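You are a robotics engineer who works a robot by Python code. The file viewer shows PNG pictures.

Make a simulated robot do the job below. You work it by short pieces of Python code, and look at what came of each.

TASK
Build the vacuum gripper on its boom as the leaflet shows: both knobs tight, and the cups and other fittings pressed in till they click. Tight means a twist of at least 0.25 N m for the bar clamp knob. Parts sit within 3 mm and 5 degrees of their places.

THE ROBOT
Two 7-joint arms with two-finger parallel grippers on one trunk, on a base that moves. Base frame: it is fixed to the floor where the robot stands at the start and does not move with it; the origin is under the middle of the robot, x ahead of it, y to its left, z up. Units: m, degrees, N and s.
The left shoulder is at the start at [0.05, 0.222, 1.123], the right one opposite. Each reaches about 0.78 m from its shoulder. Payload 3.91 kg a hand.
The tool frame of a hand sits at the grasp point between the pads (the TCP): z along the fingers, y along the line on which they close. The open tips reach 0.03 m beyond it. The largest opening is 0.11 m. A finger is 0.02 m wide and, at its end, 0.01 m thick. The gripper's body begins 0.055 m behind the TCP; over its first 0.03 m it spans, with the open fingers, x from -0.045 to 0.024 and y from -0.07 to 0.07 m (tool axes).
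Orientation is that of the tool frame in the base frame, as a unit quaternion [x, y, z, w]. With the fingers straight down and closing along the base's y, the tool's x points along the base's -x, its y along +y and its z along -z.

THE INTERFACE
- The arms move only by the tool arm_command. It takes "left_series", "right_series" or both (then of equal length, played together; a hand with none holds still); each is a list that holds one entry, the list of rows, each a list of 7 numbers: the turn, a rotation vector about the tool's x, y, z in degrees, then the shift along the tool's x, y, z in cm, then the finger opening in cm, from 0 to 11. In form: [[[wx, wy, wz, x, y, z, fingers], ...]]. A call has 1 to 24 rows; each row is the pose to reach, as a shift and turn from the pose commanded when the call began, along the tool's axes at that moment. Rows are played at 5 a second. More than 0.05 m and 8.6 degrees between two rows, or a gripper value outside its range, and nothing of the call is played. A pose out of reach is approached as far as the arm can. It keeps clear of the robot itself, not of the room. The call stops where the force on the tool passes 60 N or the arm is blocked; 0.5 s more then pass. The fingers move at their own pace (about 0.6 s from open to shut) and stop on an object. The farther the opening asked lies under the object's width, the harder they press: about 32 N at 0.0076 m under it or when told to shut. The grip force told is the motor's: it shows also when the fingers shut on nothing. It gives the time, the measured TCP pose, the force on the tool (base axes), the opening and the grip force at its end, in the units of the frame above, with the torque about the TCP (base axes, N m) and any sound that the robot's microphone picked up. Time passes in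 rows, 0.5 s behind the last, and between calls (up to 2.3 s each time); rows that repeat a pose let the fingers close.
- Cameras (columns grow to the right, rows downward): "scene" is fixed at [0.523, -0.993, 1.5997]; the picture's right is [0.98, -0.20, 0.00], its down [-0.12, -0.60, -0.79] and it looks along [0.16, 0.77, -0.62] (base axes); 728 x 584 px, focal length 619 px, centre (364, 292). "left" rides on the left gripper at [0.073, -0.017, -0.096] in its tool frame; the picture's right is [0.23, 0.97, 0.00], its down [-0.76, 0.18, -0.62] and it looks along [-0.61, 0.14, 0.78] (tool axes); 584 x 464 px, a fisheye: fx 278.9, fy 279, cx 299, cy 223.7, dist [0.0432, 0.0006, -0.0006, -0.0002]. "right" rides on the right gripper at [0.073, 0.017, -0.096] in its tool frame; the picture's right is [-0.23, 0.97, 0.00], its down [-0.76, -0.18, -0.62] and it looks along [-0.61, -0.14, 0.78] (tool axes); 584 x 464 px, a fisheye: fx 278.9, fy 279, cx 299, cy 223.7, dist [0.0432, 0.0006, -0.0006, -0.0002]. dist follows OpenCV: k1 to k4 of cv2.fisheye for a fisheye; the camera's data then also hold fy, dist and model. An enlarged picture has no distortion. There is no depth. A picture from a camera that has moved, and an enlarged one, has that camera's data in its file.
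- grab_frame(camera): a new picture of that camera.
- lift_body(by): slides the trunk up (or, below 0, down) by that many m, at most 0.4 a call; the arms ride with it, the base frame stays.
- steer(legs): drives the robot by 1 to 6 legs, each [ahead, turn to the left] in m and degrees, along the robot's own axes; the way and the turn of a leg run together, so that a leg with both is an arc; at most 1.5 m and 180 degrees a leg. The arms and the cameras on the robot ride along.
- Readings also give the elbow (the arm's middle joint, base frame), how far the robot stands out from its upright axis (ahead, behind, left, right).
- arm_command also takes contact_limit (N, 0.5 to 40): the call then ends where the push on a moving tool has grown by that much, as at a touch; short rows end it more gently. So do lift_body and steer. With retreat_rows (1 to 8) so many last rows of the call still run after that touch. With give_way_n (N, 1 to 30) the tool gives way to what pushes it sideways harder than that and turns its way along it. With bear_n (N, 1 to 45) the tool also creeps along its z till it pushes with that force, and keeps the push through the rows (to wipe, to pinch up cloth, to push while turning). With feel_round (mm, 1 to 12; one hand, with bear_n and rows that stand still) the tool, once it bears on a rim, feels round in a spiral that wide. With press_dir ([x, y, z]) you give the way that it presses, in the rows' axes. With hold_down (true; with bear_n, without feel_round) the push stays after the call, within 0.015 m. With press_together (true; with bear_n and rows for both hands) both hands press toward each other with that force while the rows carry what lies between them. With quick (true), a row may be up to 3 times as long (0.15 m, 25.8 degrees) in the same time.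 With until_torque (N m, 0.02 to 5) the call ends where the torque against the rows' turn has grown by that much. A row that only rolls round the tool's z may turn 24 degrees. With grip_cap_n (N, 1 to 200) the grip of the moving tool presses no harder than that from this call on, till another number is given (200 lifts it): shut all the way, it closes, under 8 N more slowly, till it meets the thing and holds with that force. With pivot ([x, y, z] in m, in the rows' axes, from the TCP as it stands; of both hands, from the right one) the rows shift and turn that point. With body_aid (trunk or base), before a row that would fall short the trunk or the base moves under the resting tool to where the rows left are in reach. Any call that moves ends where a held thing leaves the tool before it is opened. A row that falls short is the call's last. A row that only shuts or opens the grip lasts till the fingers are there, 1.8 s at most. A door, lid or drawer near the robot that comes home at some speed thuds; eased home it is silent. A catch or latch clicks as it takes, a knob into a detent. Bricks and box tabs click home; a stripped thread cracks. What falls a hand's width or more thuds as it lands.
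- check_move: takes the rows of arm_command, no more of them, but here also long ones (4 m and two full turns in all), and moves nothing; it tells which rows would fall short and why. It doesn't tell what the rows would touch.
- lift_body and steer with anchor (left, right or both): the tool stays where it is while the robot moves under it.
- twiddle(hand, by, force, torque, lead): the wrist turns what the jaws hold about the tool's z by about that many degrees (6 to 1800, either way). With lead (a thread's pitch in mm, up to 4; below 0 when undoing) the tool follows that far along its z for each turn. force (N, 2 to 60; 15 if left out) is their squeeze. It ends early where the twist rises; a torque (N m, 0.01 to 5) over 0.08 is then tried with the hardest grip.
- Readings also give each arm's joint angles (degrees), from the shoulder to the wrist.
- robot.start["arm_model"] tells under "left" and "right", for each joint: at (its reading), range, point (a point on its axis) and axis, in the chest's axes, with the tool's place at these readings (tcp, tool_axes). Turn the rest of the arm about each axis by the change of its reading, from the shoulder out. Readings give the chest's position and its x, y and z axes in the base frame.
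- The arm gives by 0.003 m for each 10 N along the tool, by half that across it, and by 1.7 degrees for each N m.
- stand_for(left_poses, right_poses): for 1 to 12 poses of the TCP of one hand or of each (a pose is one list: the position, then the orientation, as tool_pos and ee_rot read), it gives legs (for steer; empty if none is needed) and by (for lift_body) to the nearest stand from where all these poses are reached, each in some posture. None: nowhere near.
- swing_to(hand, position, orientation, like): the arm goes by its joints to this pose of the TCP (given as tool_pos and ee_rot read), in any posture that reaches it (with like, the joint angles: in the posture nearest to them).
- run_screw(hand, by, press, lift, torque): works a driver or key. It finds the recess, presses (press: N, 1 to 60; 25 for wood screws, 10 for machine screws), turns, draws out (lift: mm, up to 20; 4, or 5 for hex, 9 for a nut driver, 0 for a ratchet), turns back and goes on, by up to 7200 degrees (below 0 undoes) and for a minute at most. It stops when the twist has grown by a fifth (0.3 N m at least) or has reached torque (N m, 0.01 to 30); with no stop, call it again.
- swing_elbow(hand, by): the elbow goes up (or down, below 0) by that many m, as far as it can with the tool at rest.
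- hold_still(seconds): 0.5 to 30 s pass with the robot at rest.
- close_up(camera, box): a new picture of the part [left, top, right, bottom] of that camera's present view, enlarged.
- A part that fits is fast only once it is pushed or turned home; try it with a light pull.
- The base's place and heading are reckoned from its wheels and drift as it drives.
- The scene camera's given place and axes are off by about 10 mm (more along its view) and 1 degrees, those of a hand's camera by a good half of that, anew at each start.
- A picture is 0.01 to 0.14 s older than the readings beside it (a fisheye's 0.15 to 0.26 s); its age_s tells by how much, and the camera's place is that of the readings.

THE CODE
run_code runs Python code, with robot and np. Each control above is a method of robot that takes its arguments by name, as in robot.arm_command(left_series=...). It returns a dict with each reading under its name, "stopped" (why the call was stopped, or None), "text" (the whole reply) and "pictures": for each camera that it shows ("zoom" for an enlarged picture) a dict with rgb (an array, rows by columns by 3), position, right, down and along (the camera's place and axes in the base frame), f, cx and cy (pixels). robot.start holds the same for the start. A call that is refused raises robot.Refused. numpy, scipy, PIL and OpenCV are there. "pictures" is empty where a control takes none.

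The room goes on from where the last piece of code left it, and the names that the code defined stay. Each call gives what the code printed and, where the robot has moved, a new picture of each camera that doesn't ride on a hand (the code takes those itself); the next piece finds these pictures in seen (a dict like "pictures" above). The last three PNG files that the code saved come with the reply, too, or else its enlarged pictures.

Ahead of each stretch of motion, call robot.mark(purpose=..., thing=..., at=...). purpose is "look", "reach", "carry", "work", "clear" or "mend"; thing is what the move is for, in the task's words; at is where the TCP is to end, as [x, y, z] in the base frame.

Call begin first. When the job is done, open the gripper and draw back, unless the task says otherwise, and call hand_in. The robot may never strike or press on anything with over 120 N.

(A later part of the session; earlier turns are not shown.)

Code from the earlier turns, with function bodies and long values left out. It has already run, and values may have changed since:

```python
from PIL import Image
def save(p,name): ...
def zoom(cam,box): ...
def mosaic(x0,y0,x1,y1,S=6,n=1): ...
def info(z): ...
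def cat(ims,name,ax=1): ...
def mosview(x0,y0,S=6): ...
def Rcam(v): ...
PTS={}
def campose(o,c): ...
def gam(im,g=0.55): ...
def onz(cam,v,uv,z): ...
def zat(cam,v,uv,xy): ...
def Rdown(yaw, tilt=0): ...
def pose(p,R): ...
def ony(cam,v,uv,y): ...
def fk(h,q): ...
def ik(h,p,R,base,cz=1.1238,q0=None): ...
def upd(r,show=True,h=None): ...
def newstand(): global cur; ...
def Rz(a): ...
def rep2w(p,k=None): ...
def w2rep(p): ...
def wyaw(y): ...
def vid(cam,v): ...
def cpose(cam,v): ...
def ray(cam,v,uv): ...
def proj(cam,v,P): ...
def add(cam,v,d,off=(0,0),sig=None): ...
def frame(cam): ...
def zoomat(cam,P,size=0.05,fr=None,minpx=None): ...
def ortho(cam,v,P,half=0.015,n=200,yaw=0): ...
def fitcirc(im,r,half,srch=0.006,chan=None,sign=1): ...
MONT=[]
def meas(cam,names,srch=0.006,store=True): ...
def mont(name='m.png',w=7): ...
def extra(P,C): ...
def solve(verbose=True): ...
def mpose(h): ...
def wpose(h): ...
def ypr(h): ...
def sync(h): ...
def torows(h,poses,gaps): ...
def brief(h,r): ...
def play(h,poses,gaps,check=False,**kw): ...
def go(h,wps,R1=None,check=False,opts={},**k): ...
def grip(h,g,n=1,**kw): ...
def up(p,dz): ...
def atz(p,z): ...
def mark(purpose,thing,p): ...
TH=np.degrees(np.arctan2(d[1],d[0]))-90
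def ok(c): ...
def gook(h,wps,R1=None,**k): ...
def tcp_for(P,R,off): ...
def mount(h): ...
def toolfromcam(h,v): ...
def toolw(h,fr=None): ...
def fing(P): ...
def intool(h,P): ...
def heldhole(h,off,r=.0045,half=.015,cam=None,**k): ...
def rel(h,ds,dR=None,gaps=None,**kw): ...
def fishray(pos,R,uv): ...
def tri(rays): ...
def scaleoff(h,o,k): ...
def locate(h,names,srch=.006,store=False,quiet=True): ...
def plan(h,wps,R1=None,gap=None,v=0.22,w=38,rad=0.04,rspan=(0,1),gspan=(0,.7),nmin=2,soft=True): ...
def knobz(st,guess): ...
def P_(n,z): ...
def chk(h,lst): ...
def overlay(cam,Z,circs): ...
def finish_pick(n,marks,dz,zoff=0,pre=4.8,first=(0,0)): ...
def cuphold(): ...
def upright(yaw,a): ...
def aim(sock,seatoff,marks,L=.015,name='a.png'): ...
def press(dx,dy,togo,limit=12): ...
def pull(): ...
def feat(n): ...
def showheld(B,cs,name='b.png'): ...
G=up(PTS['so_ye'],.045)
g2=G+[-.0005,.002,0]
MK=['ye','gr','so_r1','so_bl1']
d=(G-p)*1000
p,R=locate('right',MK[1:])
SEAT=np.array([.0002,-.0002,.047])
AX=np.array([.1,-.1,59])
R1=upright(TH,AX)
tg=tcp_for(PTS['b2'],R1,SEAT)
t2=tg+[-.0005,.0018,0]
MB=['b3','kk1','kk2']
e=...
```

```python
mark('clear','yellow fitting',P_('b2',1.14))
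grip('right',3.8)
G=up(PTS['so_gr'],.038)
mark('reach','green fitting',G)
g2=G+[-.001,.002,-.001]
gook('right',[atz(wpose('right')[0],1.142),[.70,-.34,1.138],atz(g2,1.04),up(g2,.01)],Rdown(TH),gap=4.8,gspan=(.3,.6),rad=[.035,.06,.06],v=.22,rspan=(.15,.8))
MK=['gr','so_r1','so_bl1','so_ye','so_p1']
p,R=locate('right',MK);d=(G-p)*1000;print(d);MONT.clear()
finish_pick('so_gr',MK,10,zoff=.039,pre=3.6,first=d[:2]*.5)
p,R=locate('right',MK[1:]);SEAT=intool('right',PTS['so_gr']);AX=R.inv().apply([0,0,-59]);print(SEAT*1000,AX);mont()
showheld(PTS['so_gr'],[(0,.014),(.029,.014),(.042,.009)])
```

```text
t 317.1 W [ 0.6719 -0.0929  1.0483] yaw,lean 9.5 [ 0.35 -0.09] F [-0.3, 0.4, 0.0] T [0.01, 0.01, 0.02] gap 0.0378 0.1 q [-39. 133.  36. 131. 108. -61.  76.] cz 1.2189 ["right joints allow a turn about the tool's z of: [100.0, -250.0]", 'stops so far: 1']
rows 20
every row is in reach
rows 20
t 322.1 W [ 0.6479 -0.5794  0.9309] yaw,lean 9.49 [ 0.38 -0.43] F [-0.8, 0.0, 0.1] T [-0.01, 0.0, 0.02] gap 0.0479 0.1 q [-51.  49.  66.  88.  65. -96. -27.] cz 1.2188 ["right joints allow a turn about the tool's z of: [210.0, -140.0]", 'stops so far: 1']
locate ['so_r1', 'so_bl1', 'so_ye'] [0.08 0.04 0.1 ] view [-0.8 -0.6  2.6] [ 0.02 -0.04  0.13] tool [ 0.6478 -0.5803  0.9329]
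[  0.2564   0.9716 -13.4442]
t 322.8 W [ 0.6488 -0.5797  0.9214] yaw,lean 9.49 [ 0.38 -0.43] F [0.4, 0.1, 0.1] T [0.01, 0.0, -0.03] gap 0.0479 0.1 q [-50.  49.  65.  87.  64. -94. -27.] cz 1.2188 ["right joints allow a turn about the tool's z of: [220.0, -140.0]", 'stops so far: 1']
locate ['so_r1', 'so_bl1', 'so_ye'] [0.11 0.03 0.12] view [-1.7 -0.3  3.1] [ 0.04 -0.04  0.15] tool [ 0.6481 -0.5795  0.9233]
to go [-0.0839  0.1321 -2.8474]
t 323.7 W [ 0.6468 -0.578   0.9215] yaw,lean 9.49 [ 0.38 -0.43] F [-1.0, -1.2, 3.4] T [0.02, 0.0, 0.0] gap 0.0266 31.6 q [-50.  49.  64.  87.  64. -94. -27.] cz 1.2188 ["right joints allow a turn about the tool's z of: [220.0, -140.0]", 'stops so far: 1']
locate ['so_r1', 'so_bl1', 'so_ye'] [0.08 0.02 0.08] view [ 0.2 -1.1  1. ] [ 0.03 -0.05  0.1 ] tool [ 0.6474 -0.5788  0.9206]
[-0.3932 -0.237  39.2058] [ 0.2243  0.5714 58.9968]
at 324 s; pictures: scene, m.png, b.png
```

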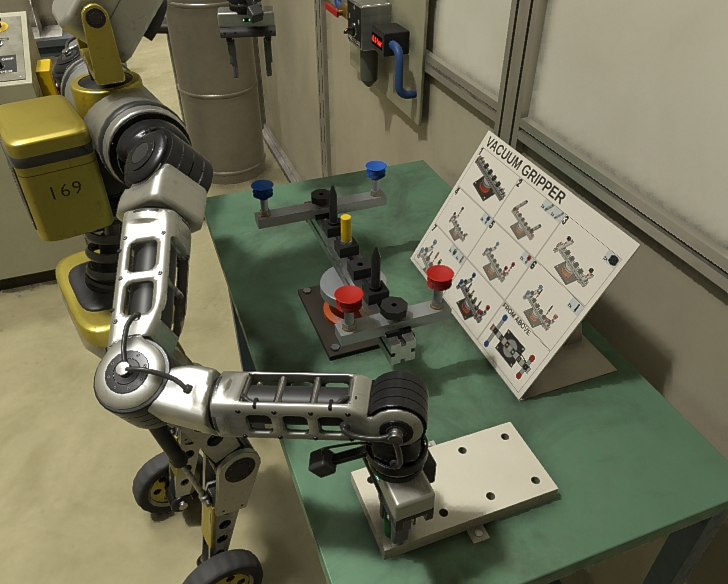

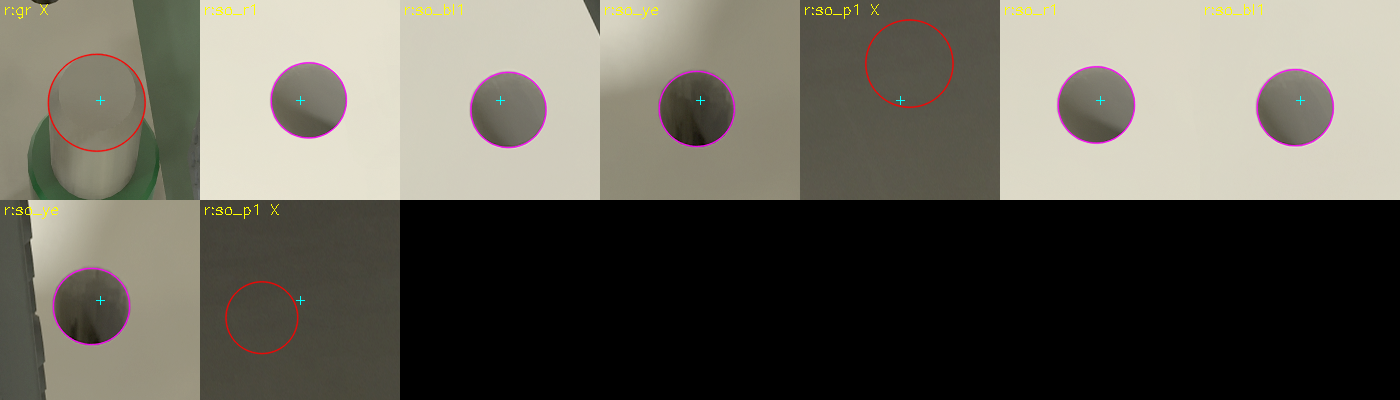

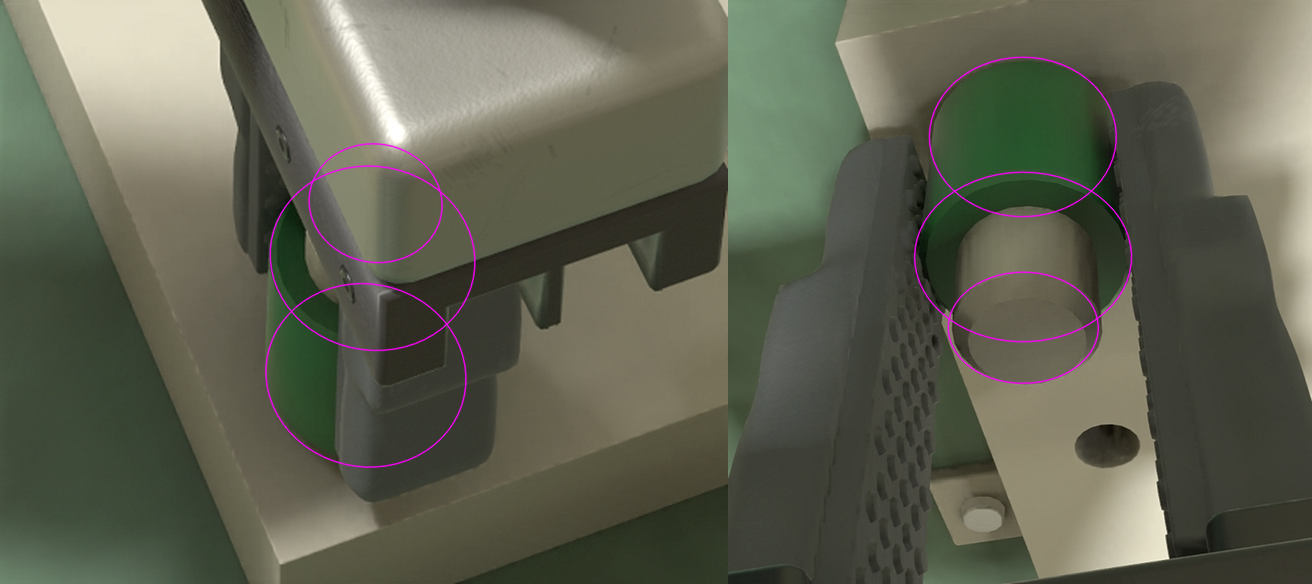

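```python
SEAT=np.array([-.0004,-.0001,.0392]);AX=np.array([.2,0,59])
R1=upright(TH,AX);tg=tcp_for(PTS['b3'],R1,SEAT)
mark('carry','green fitting',tg)
t2=tg+[-.001,.002,0]
gook('right',[atz(wpose('right')[0],1.08),[.70,-.37,1.153],atz(t2,1.153),up(t2,.027)],R1,rad=[.09,.06,.035],v=.21,rspan=(.2,.9))
PTS['yeB']=up(PTS['b2'],.052)
MB=['yeB','kk1','kk2','r1A','so_r1','so_gr']
e=aim('b3',SEAT,MB);mont();save(frame('right'),'b.png')
```

```text
rows 20
right hand would fall short: row 7, 8, 9, 10, 11, 12 (row 7: joint 1, 6 at its end (1 is at the shoulder); short by 0.031 m and 0.0 degrees; another posture of the arm reaches the last pose; with body_aid the robot looks for a place from which the rows are in reach)
Traceback (most recent call last):
  File "code84", line 6, in <module>
    gook('right',[atz(wpose('right')[0],1.08),[.70,-.37,1.153],atz(t2,1.153),up(t2,.027)],R1,rad=[.09,.06,.035],v=.21,rspan=(.2,.9))
    ~~~~^^^^^^^^^^^^^^^^^^^^^^^^^^^^^^^^^^^^^^^^^^^^^^^^^^^^^^^^^^^^^^^^^^^^^^^^^^^^^^^^^^^^^^^^^^^^^^^^^^^^^^^^^^^^^^^^^^^^^^^^^^^^
  File "code19", line 5, in gook
    raise RuntimeError('falls short')
RuntimeError: falls short
at 324 s; pictures: scene
```

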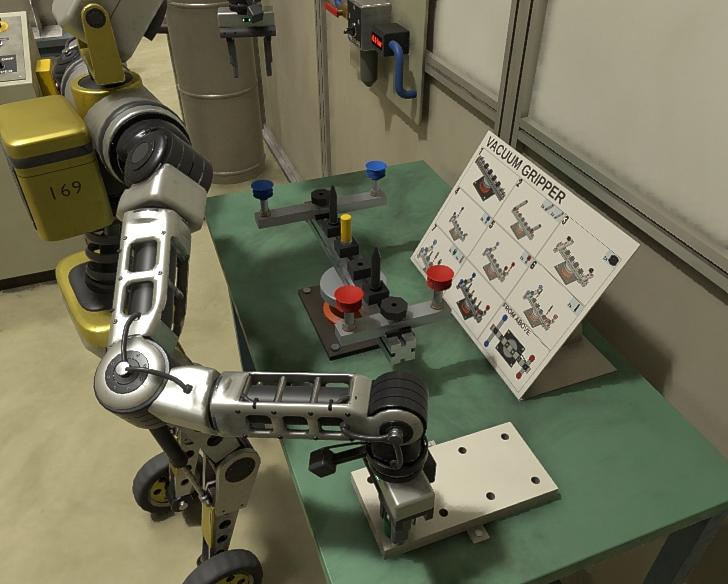

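```python
p0=wpose('right')[0]
cands=[([atz(p0,1.03),[.70,-.34,1.135],atz(t2,1.16),up(t2,.027)],[.06,.06,.035]),
([atz(p0,.99),[.712,-.33,1.115],atz(t2,1.18),up(t2,.027)],[.04,.06,.035]),
([atz(p0,.985),[.76,-.45,1.06],[.715,-.29,1.145],atz(t2,1.155),up(t2,.027)],[.035,.06,.05,.035]),
([atz(p0,.985),[.70,-.43,1.03],[.708,-.28,1.15],atz(t2,1.155),up(t2,.027)],[.035,.05,.04,.035])]
for w_,rd in cands: c=go('right',w_,R1,rad=rd,v=.18,rspan=(.2,.9),check=True)
```

```text
rows 21
every row is in reach
rows 21
every row is in reach
rows 22
every row is in reach
rows 21
every row is in reach
at 324 s; pictures: scene
```

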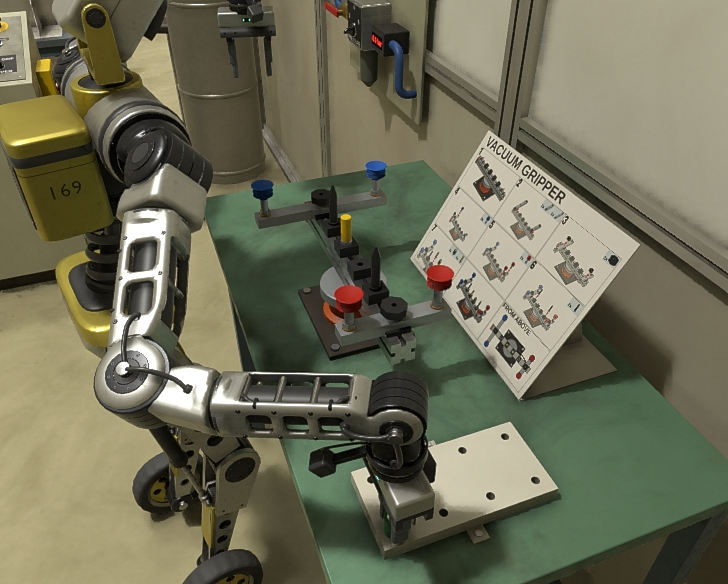

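```python
w_,rd=cands[1];go('right',w_,R1,rad=rd,v=.18,rspan=(.2,.9))
PTS['yeB']=up(PTS['b2'],.052)
MB=['yeB','kk1','kk2','r1A','so_r1','so_gr']
e=aim('b3',SEAT,MB);mont();save(frame('right'),'b.png')
```

```text
rows 21
t 328.1 W [ 0.6837 -0.1612  1.0668] yaw,lean 9.5 [ 0.37 -0.31] F [0.3, 0.0, -0.8] T [0.01, 0.0, 0.03] gap 0.0266 31.8 q [-47. 107.  52. 132. 100. -86.  67.] cz 1.2192 ["right joints allow a turn about the tool's z of: [100.0, -240.0]", 'stops so far: 1']
locate ['yeB', 'kk1', 'kk2', 'so_r1', 'so_gr'] [0.12 0.11 0.18 0.22 0.07] view [-0.4 -1.9  3.8] [-0.13  0.    0.12] tool [ 0.684  -0.1633  1.0706]
tip - socket [-0.4  -0.58 14.94] lean [ 0.18 -0.43]
at 328 s; pictures: scene, a.png, m.png, b.png
```

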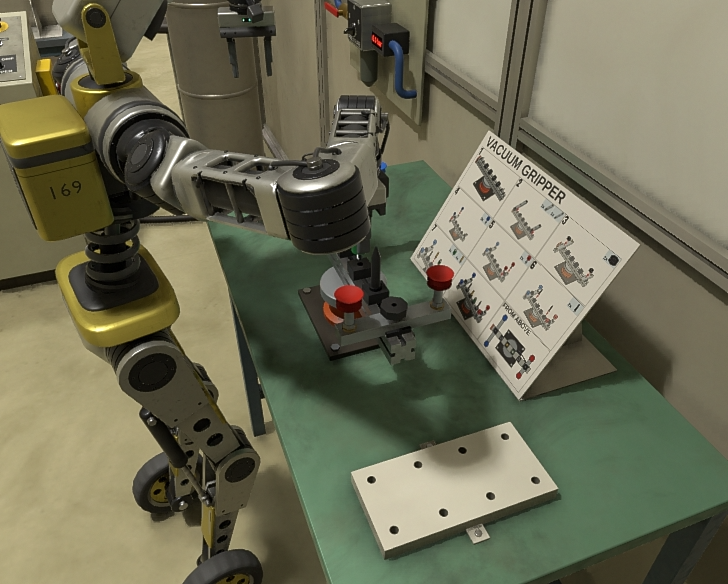

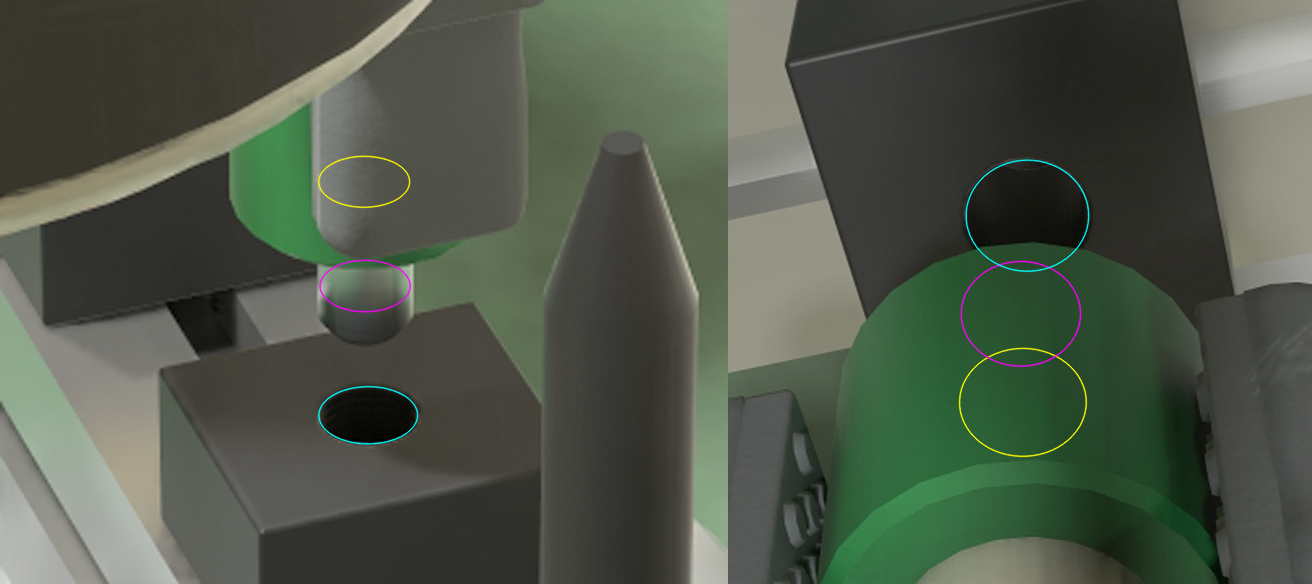

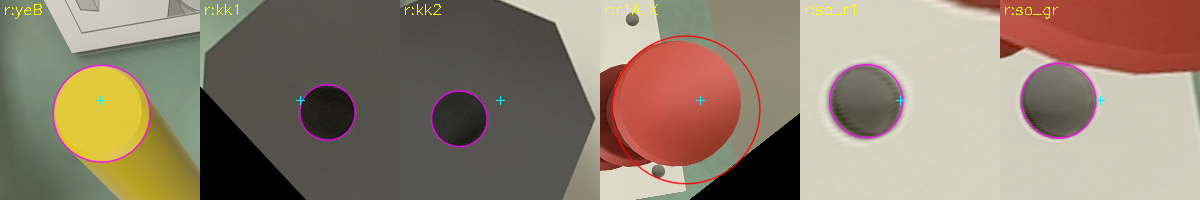

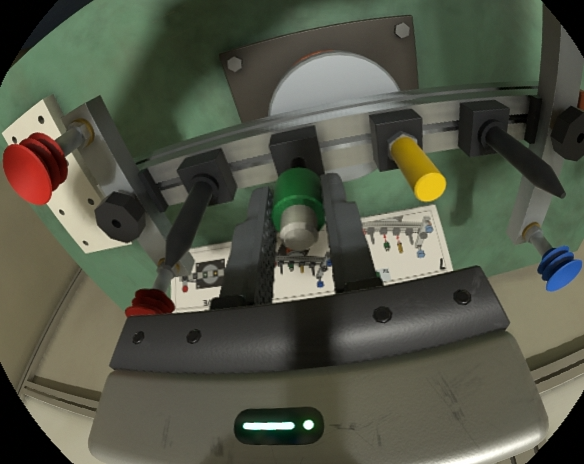

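```python
mark('work','green fitting',tg)
r=press(.2,.35,27)
if 'snap' in r['text']: print(pull())
e=aim('b3',SEAT,MB[:3]);MONT.clear()
```

```text
t 330.8 W [ 0.683  -0.1629  1.0393] yaw,lean 9.5 [ 0.37 -0.31] F [0.3, -4.9, 9.1] T [-0.06, 0.04, 0.0] gap 0.0266 31.8 q [-48. 108.  46. 133.  96. -80.  67.] cz 1.2193 ["right joints allow a turn about the tool's z of: [100.0, -240.0]", 'heard: snap', 'stops so far: 1']
t 331.3 W [ 0.6831 -0.163   1.0393] yaw,lean 9.5 [ 0.26 -0.32] F [-1.4, 1.4, -8.1] T [0.02, -0.12, -0.03] gap 0.0266 32.2 q [-47. 108.  46. 133.  96. -80.  67.] cz 1.2194 ["right joints allow a turn about the tool's z of: [100.0, -240.0]", 'stops so far: 1']
pull -8.1 rose 0.0
True
locate ['yeB', 'kk2'] [0.01 0.02] view [-0.4 -1.7  1.5] [-0.01 -0.04  0.02] tool [ 0.6842 -0.1633  1.0408]
tip - socket [ -0.32  -0.64 -14.92] lean [ 0.04 -0.5 ]
at 331 s; pictures: scene, a.png
```

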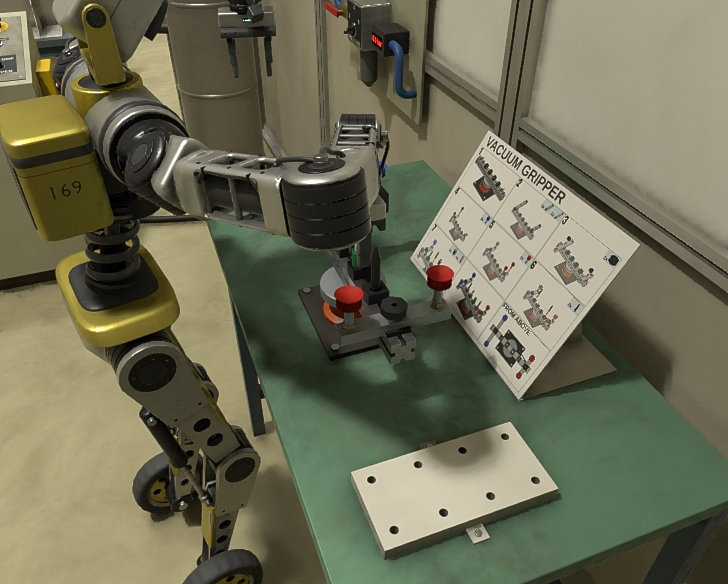

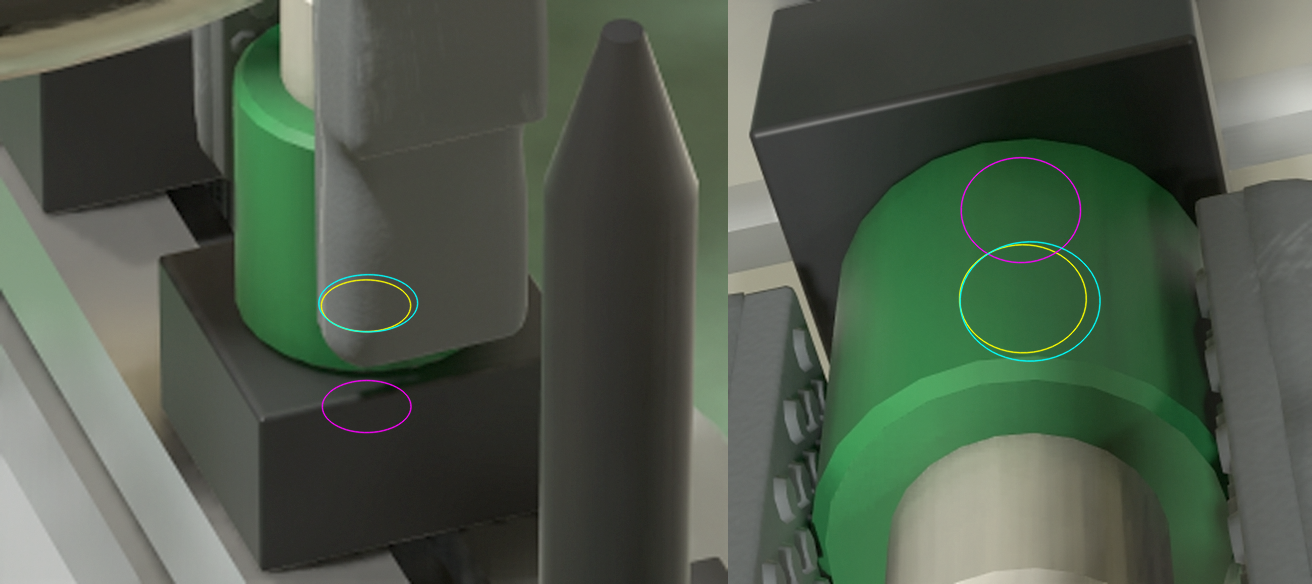

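```python
mark('clear','green fitting',[.70,-.17,1.26])
grip('right',4.6)
gook('right',[atz(wpose('right')[0],1.15),[.70,-.17,1.26]],None,gap=11,gspan=(.5,1),rad=.03)
F=mosaic(240,150,470,375,S=5,n=1);Image.fromarray(gam(F,.8)).save('a.png');save(frame('right'),'b.png')
PTS['blA']=up(PTS['so2'],.059);PTS['blB']=up(PTS['so1'],.059);PTS['grB']=up(PTS['b3'],.0416)
meas('scene',['blA','blB','r1A','r2A','yeB','grB','kk1','kk2'],store=False);mont(w=8)
for a,b,s in [('so1','so2','st1'),('so3','so4','st2')]:
    d=PTS[b]-PTS[a];print(np.degrees(np.arctan2(d[1],d[0]))-TH,((PTS[a]+PTS[b])/2-PTS[s])[:2]*1000)
```

```text
t 332.3 W [ 0.6831 -0.163   1.0394] yaw,lean 9.5 [ 0.37 -0.31] F [0.5, 0.1, -0.4] T [-0.02, 0.0, -0.01] gap 0.0455 0.0 q [-47. 108.  46. 133.  96. -80.  67.] cz 1.2198 ["right joints allow a turn about the tool's z of: [100.0, -240.0]", 'stops so far: 1']
rows 9
every row is in reach
rows 9
t 334.4 W [ 0.7004 -0.1696  1.2595] yaw,lean 9.49 [ 0.5  -0.42] F [0.2, 0.2, 0.0] T [0.0, 0.03, -0.01] gap 0.1096 0.0 q [ -26.  118.   60.  110.  125. -108.   58.] cz 1.2196 ["right joints allow a turn about the tool's z of: [140.0, -230.0]", 'stops so far: 1']
scene blA d [0.12 0.12] r 21.16 s 0.81
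scene blB d [-5.04  3.6 ] r 19.83 s 0.31
scene r1A d [ 0.04 -0.04] r 20.99 s 0.74
scene r2A d [ 0.   -0.05] r 20.96 s 0.75
scene yeB d [0.08 0.62] r 9.15 s 0.85
scene grB d [0.25 1.31] r 9.18 s 0.91
scene kk1 d [ 0.01 -0.22] r 4.18 s 1.44
scene kk2 d [-0.06 -0.01] r 4.24 s 2.19
-0.1852839415840304 [ 0.5551 -0.4252]
0.035309454416232455 [ 0.5526 -0.3745]
at 334 s; pictures: scene, a.png, b.png, m.png
```

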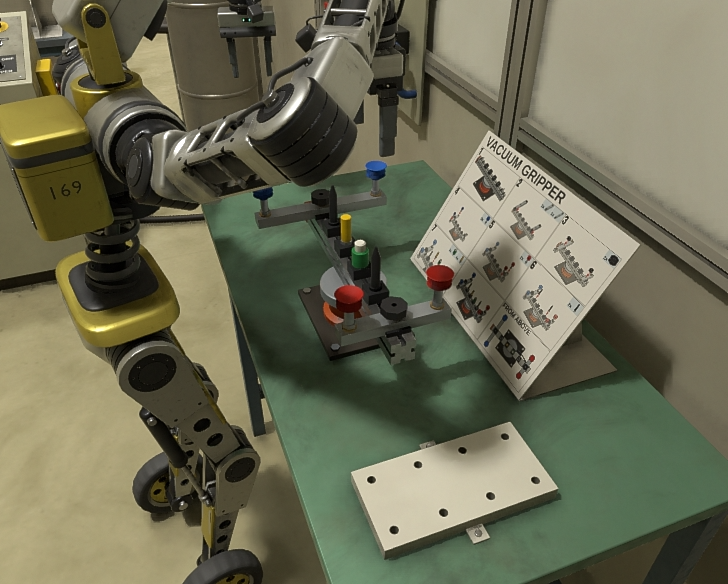

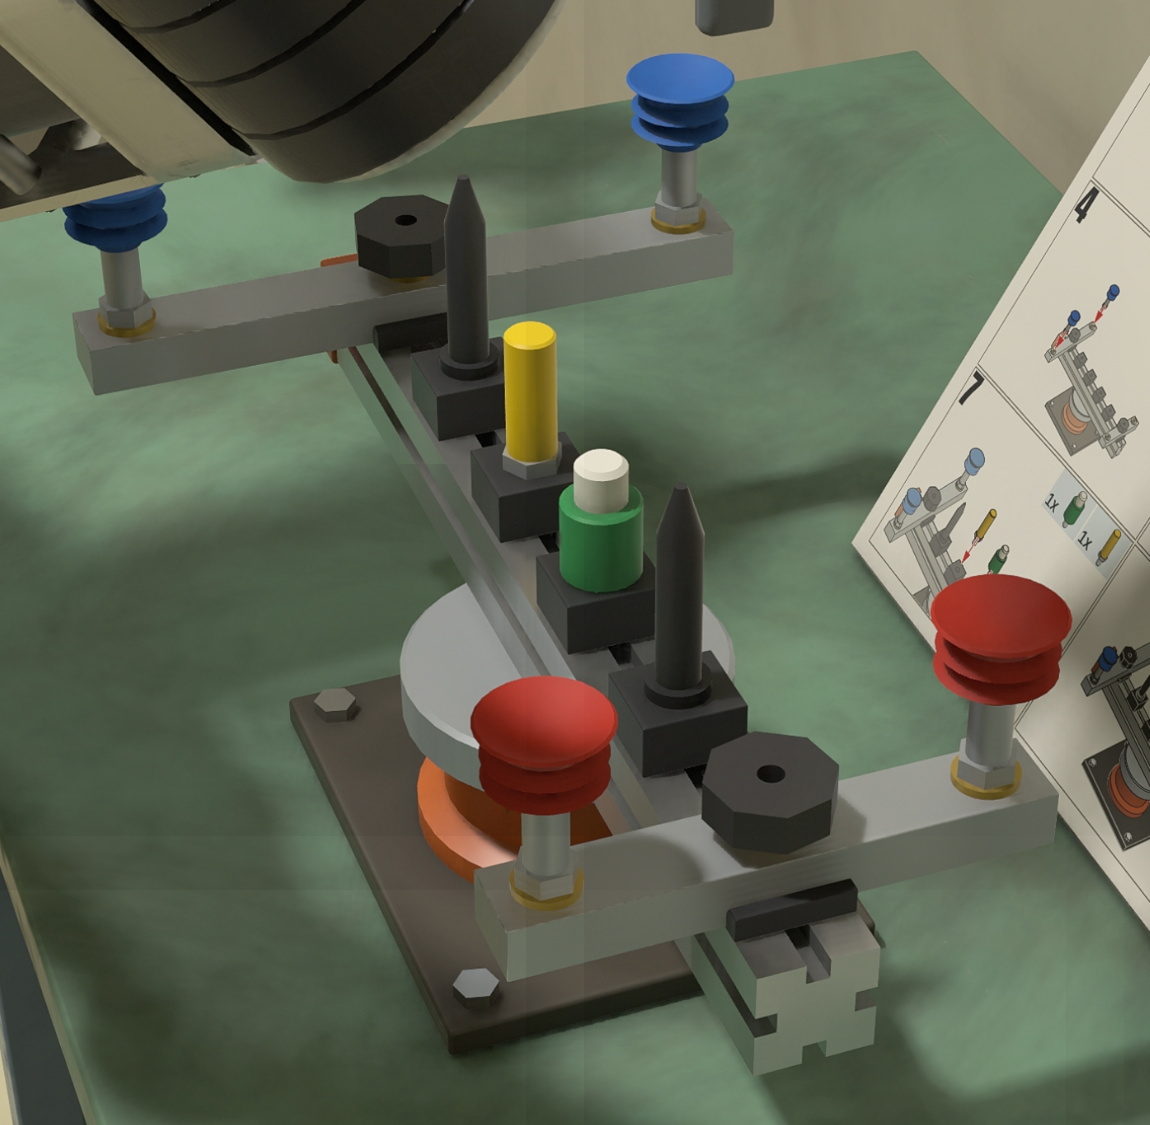

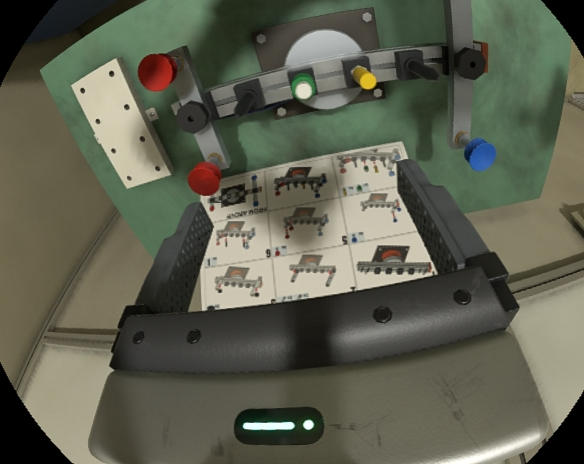

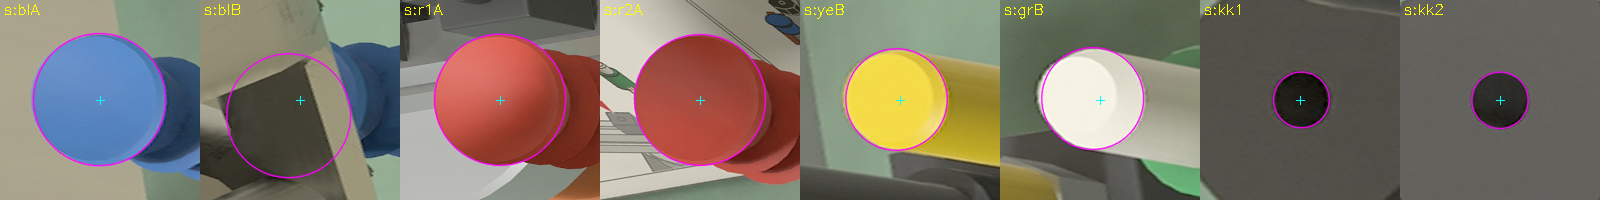

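Request:
hand_in()

```text
Handed in.
```

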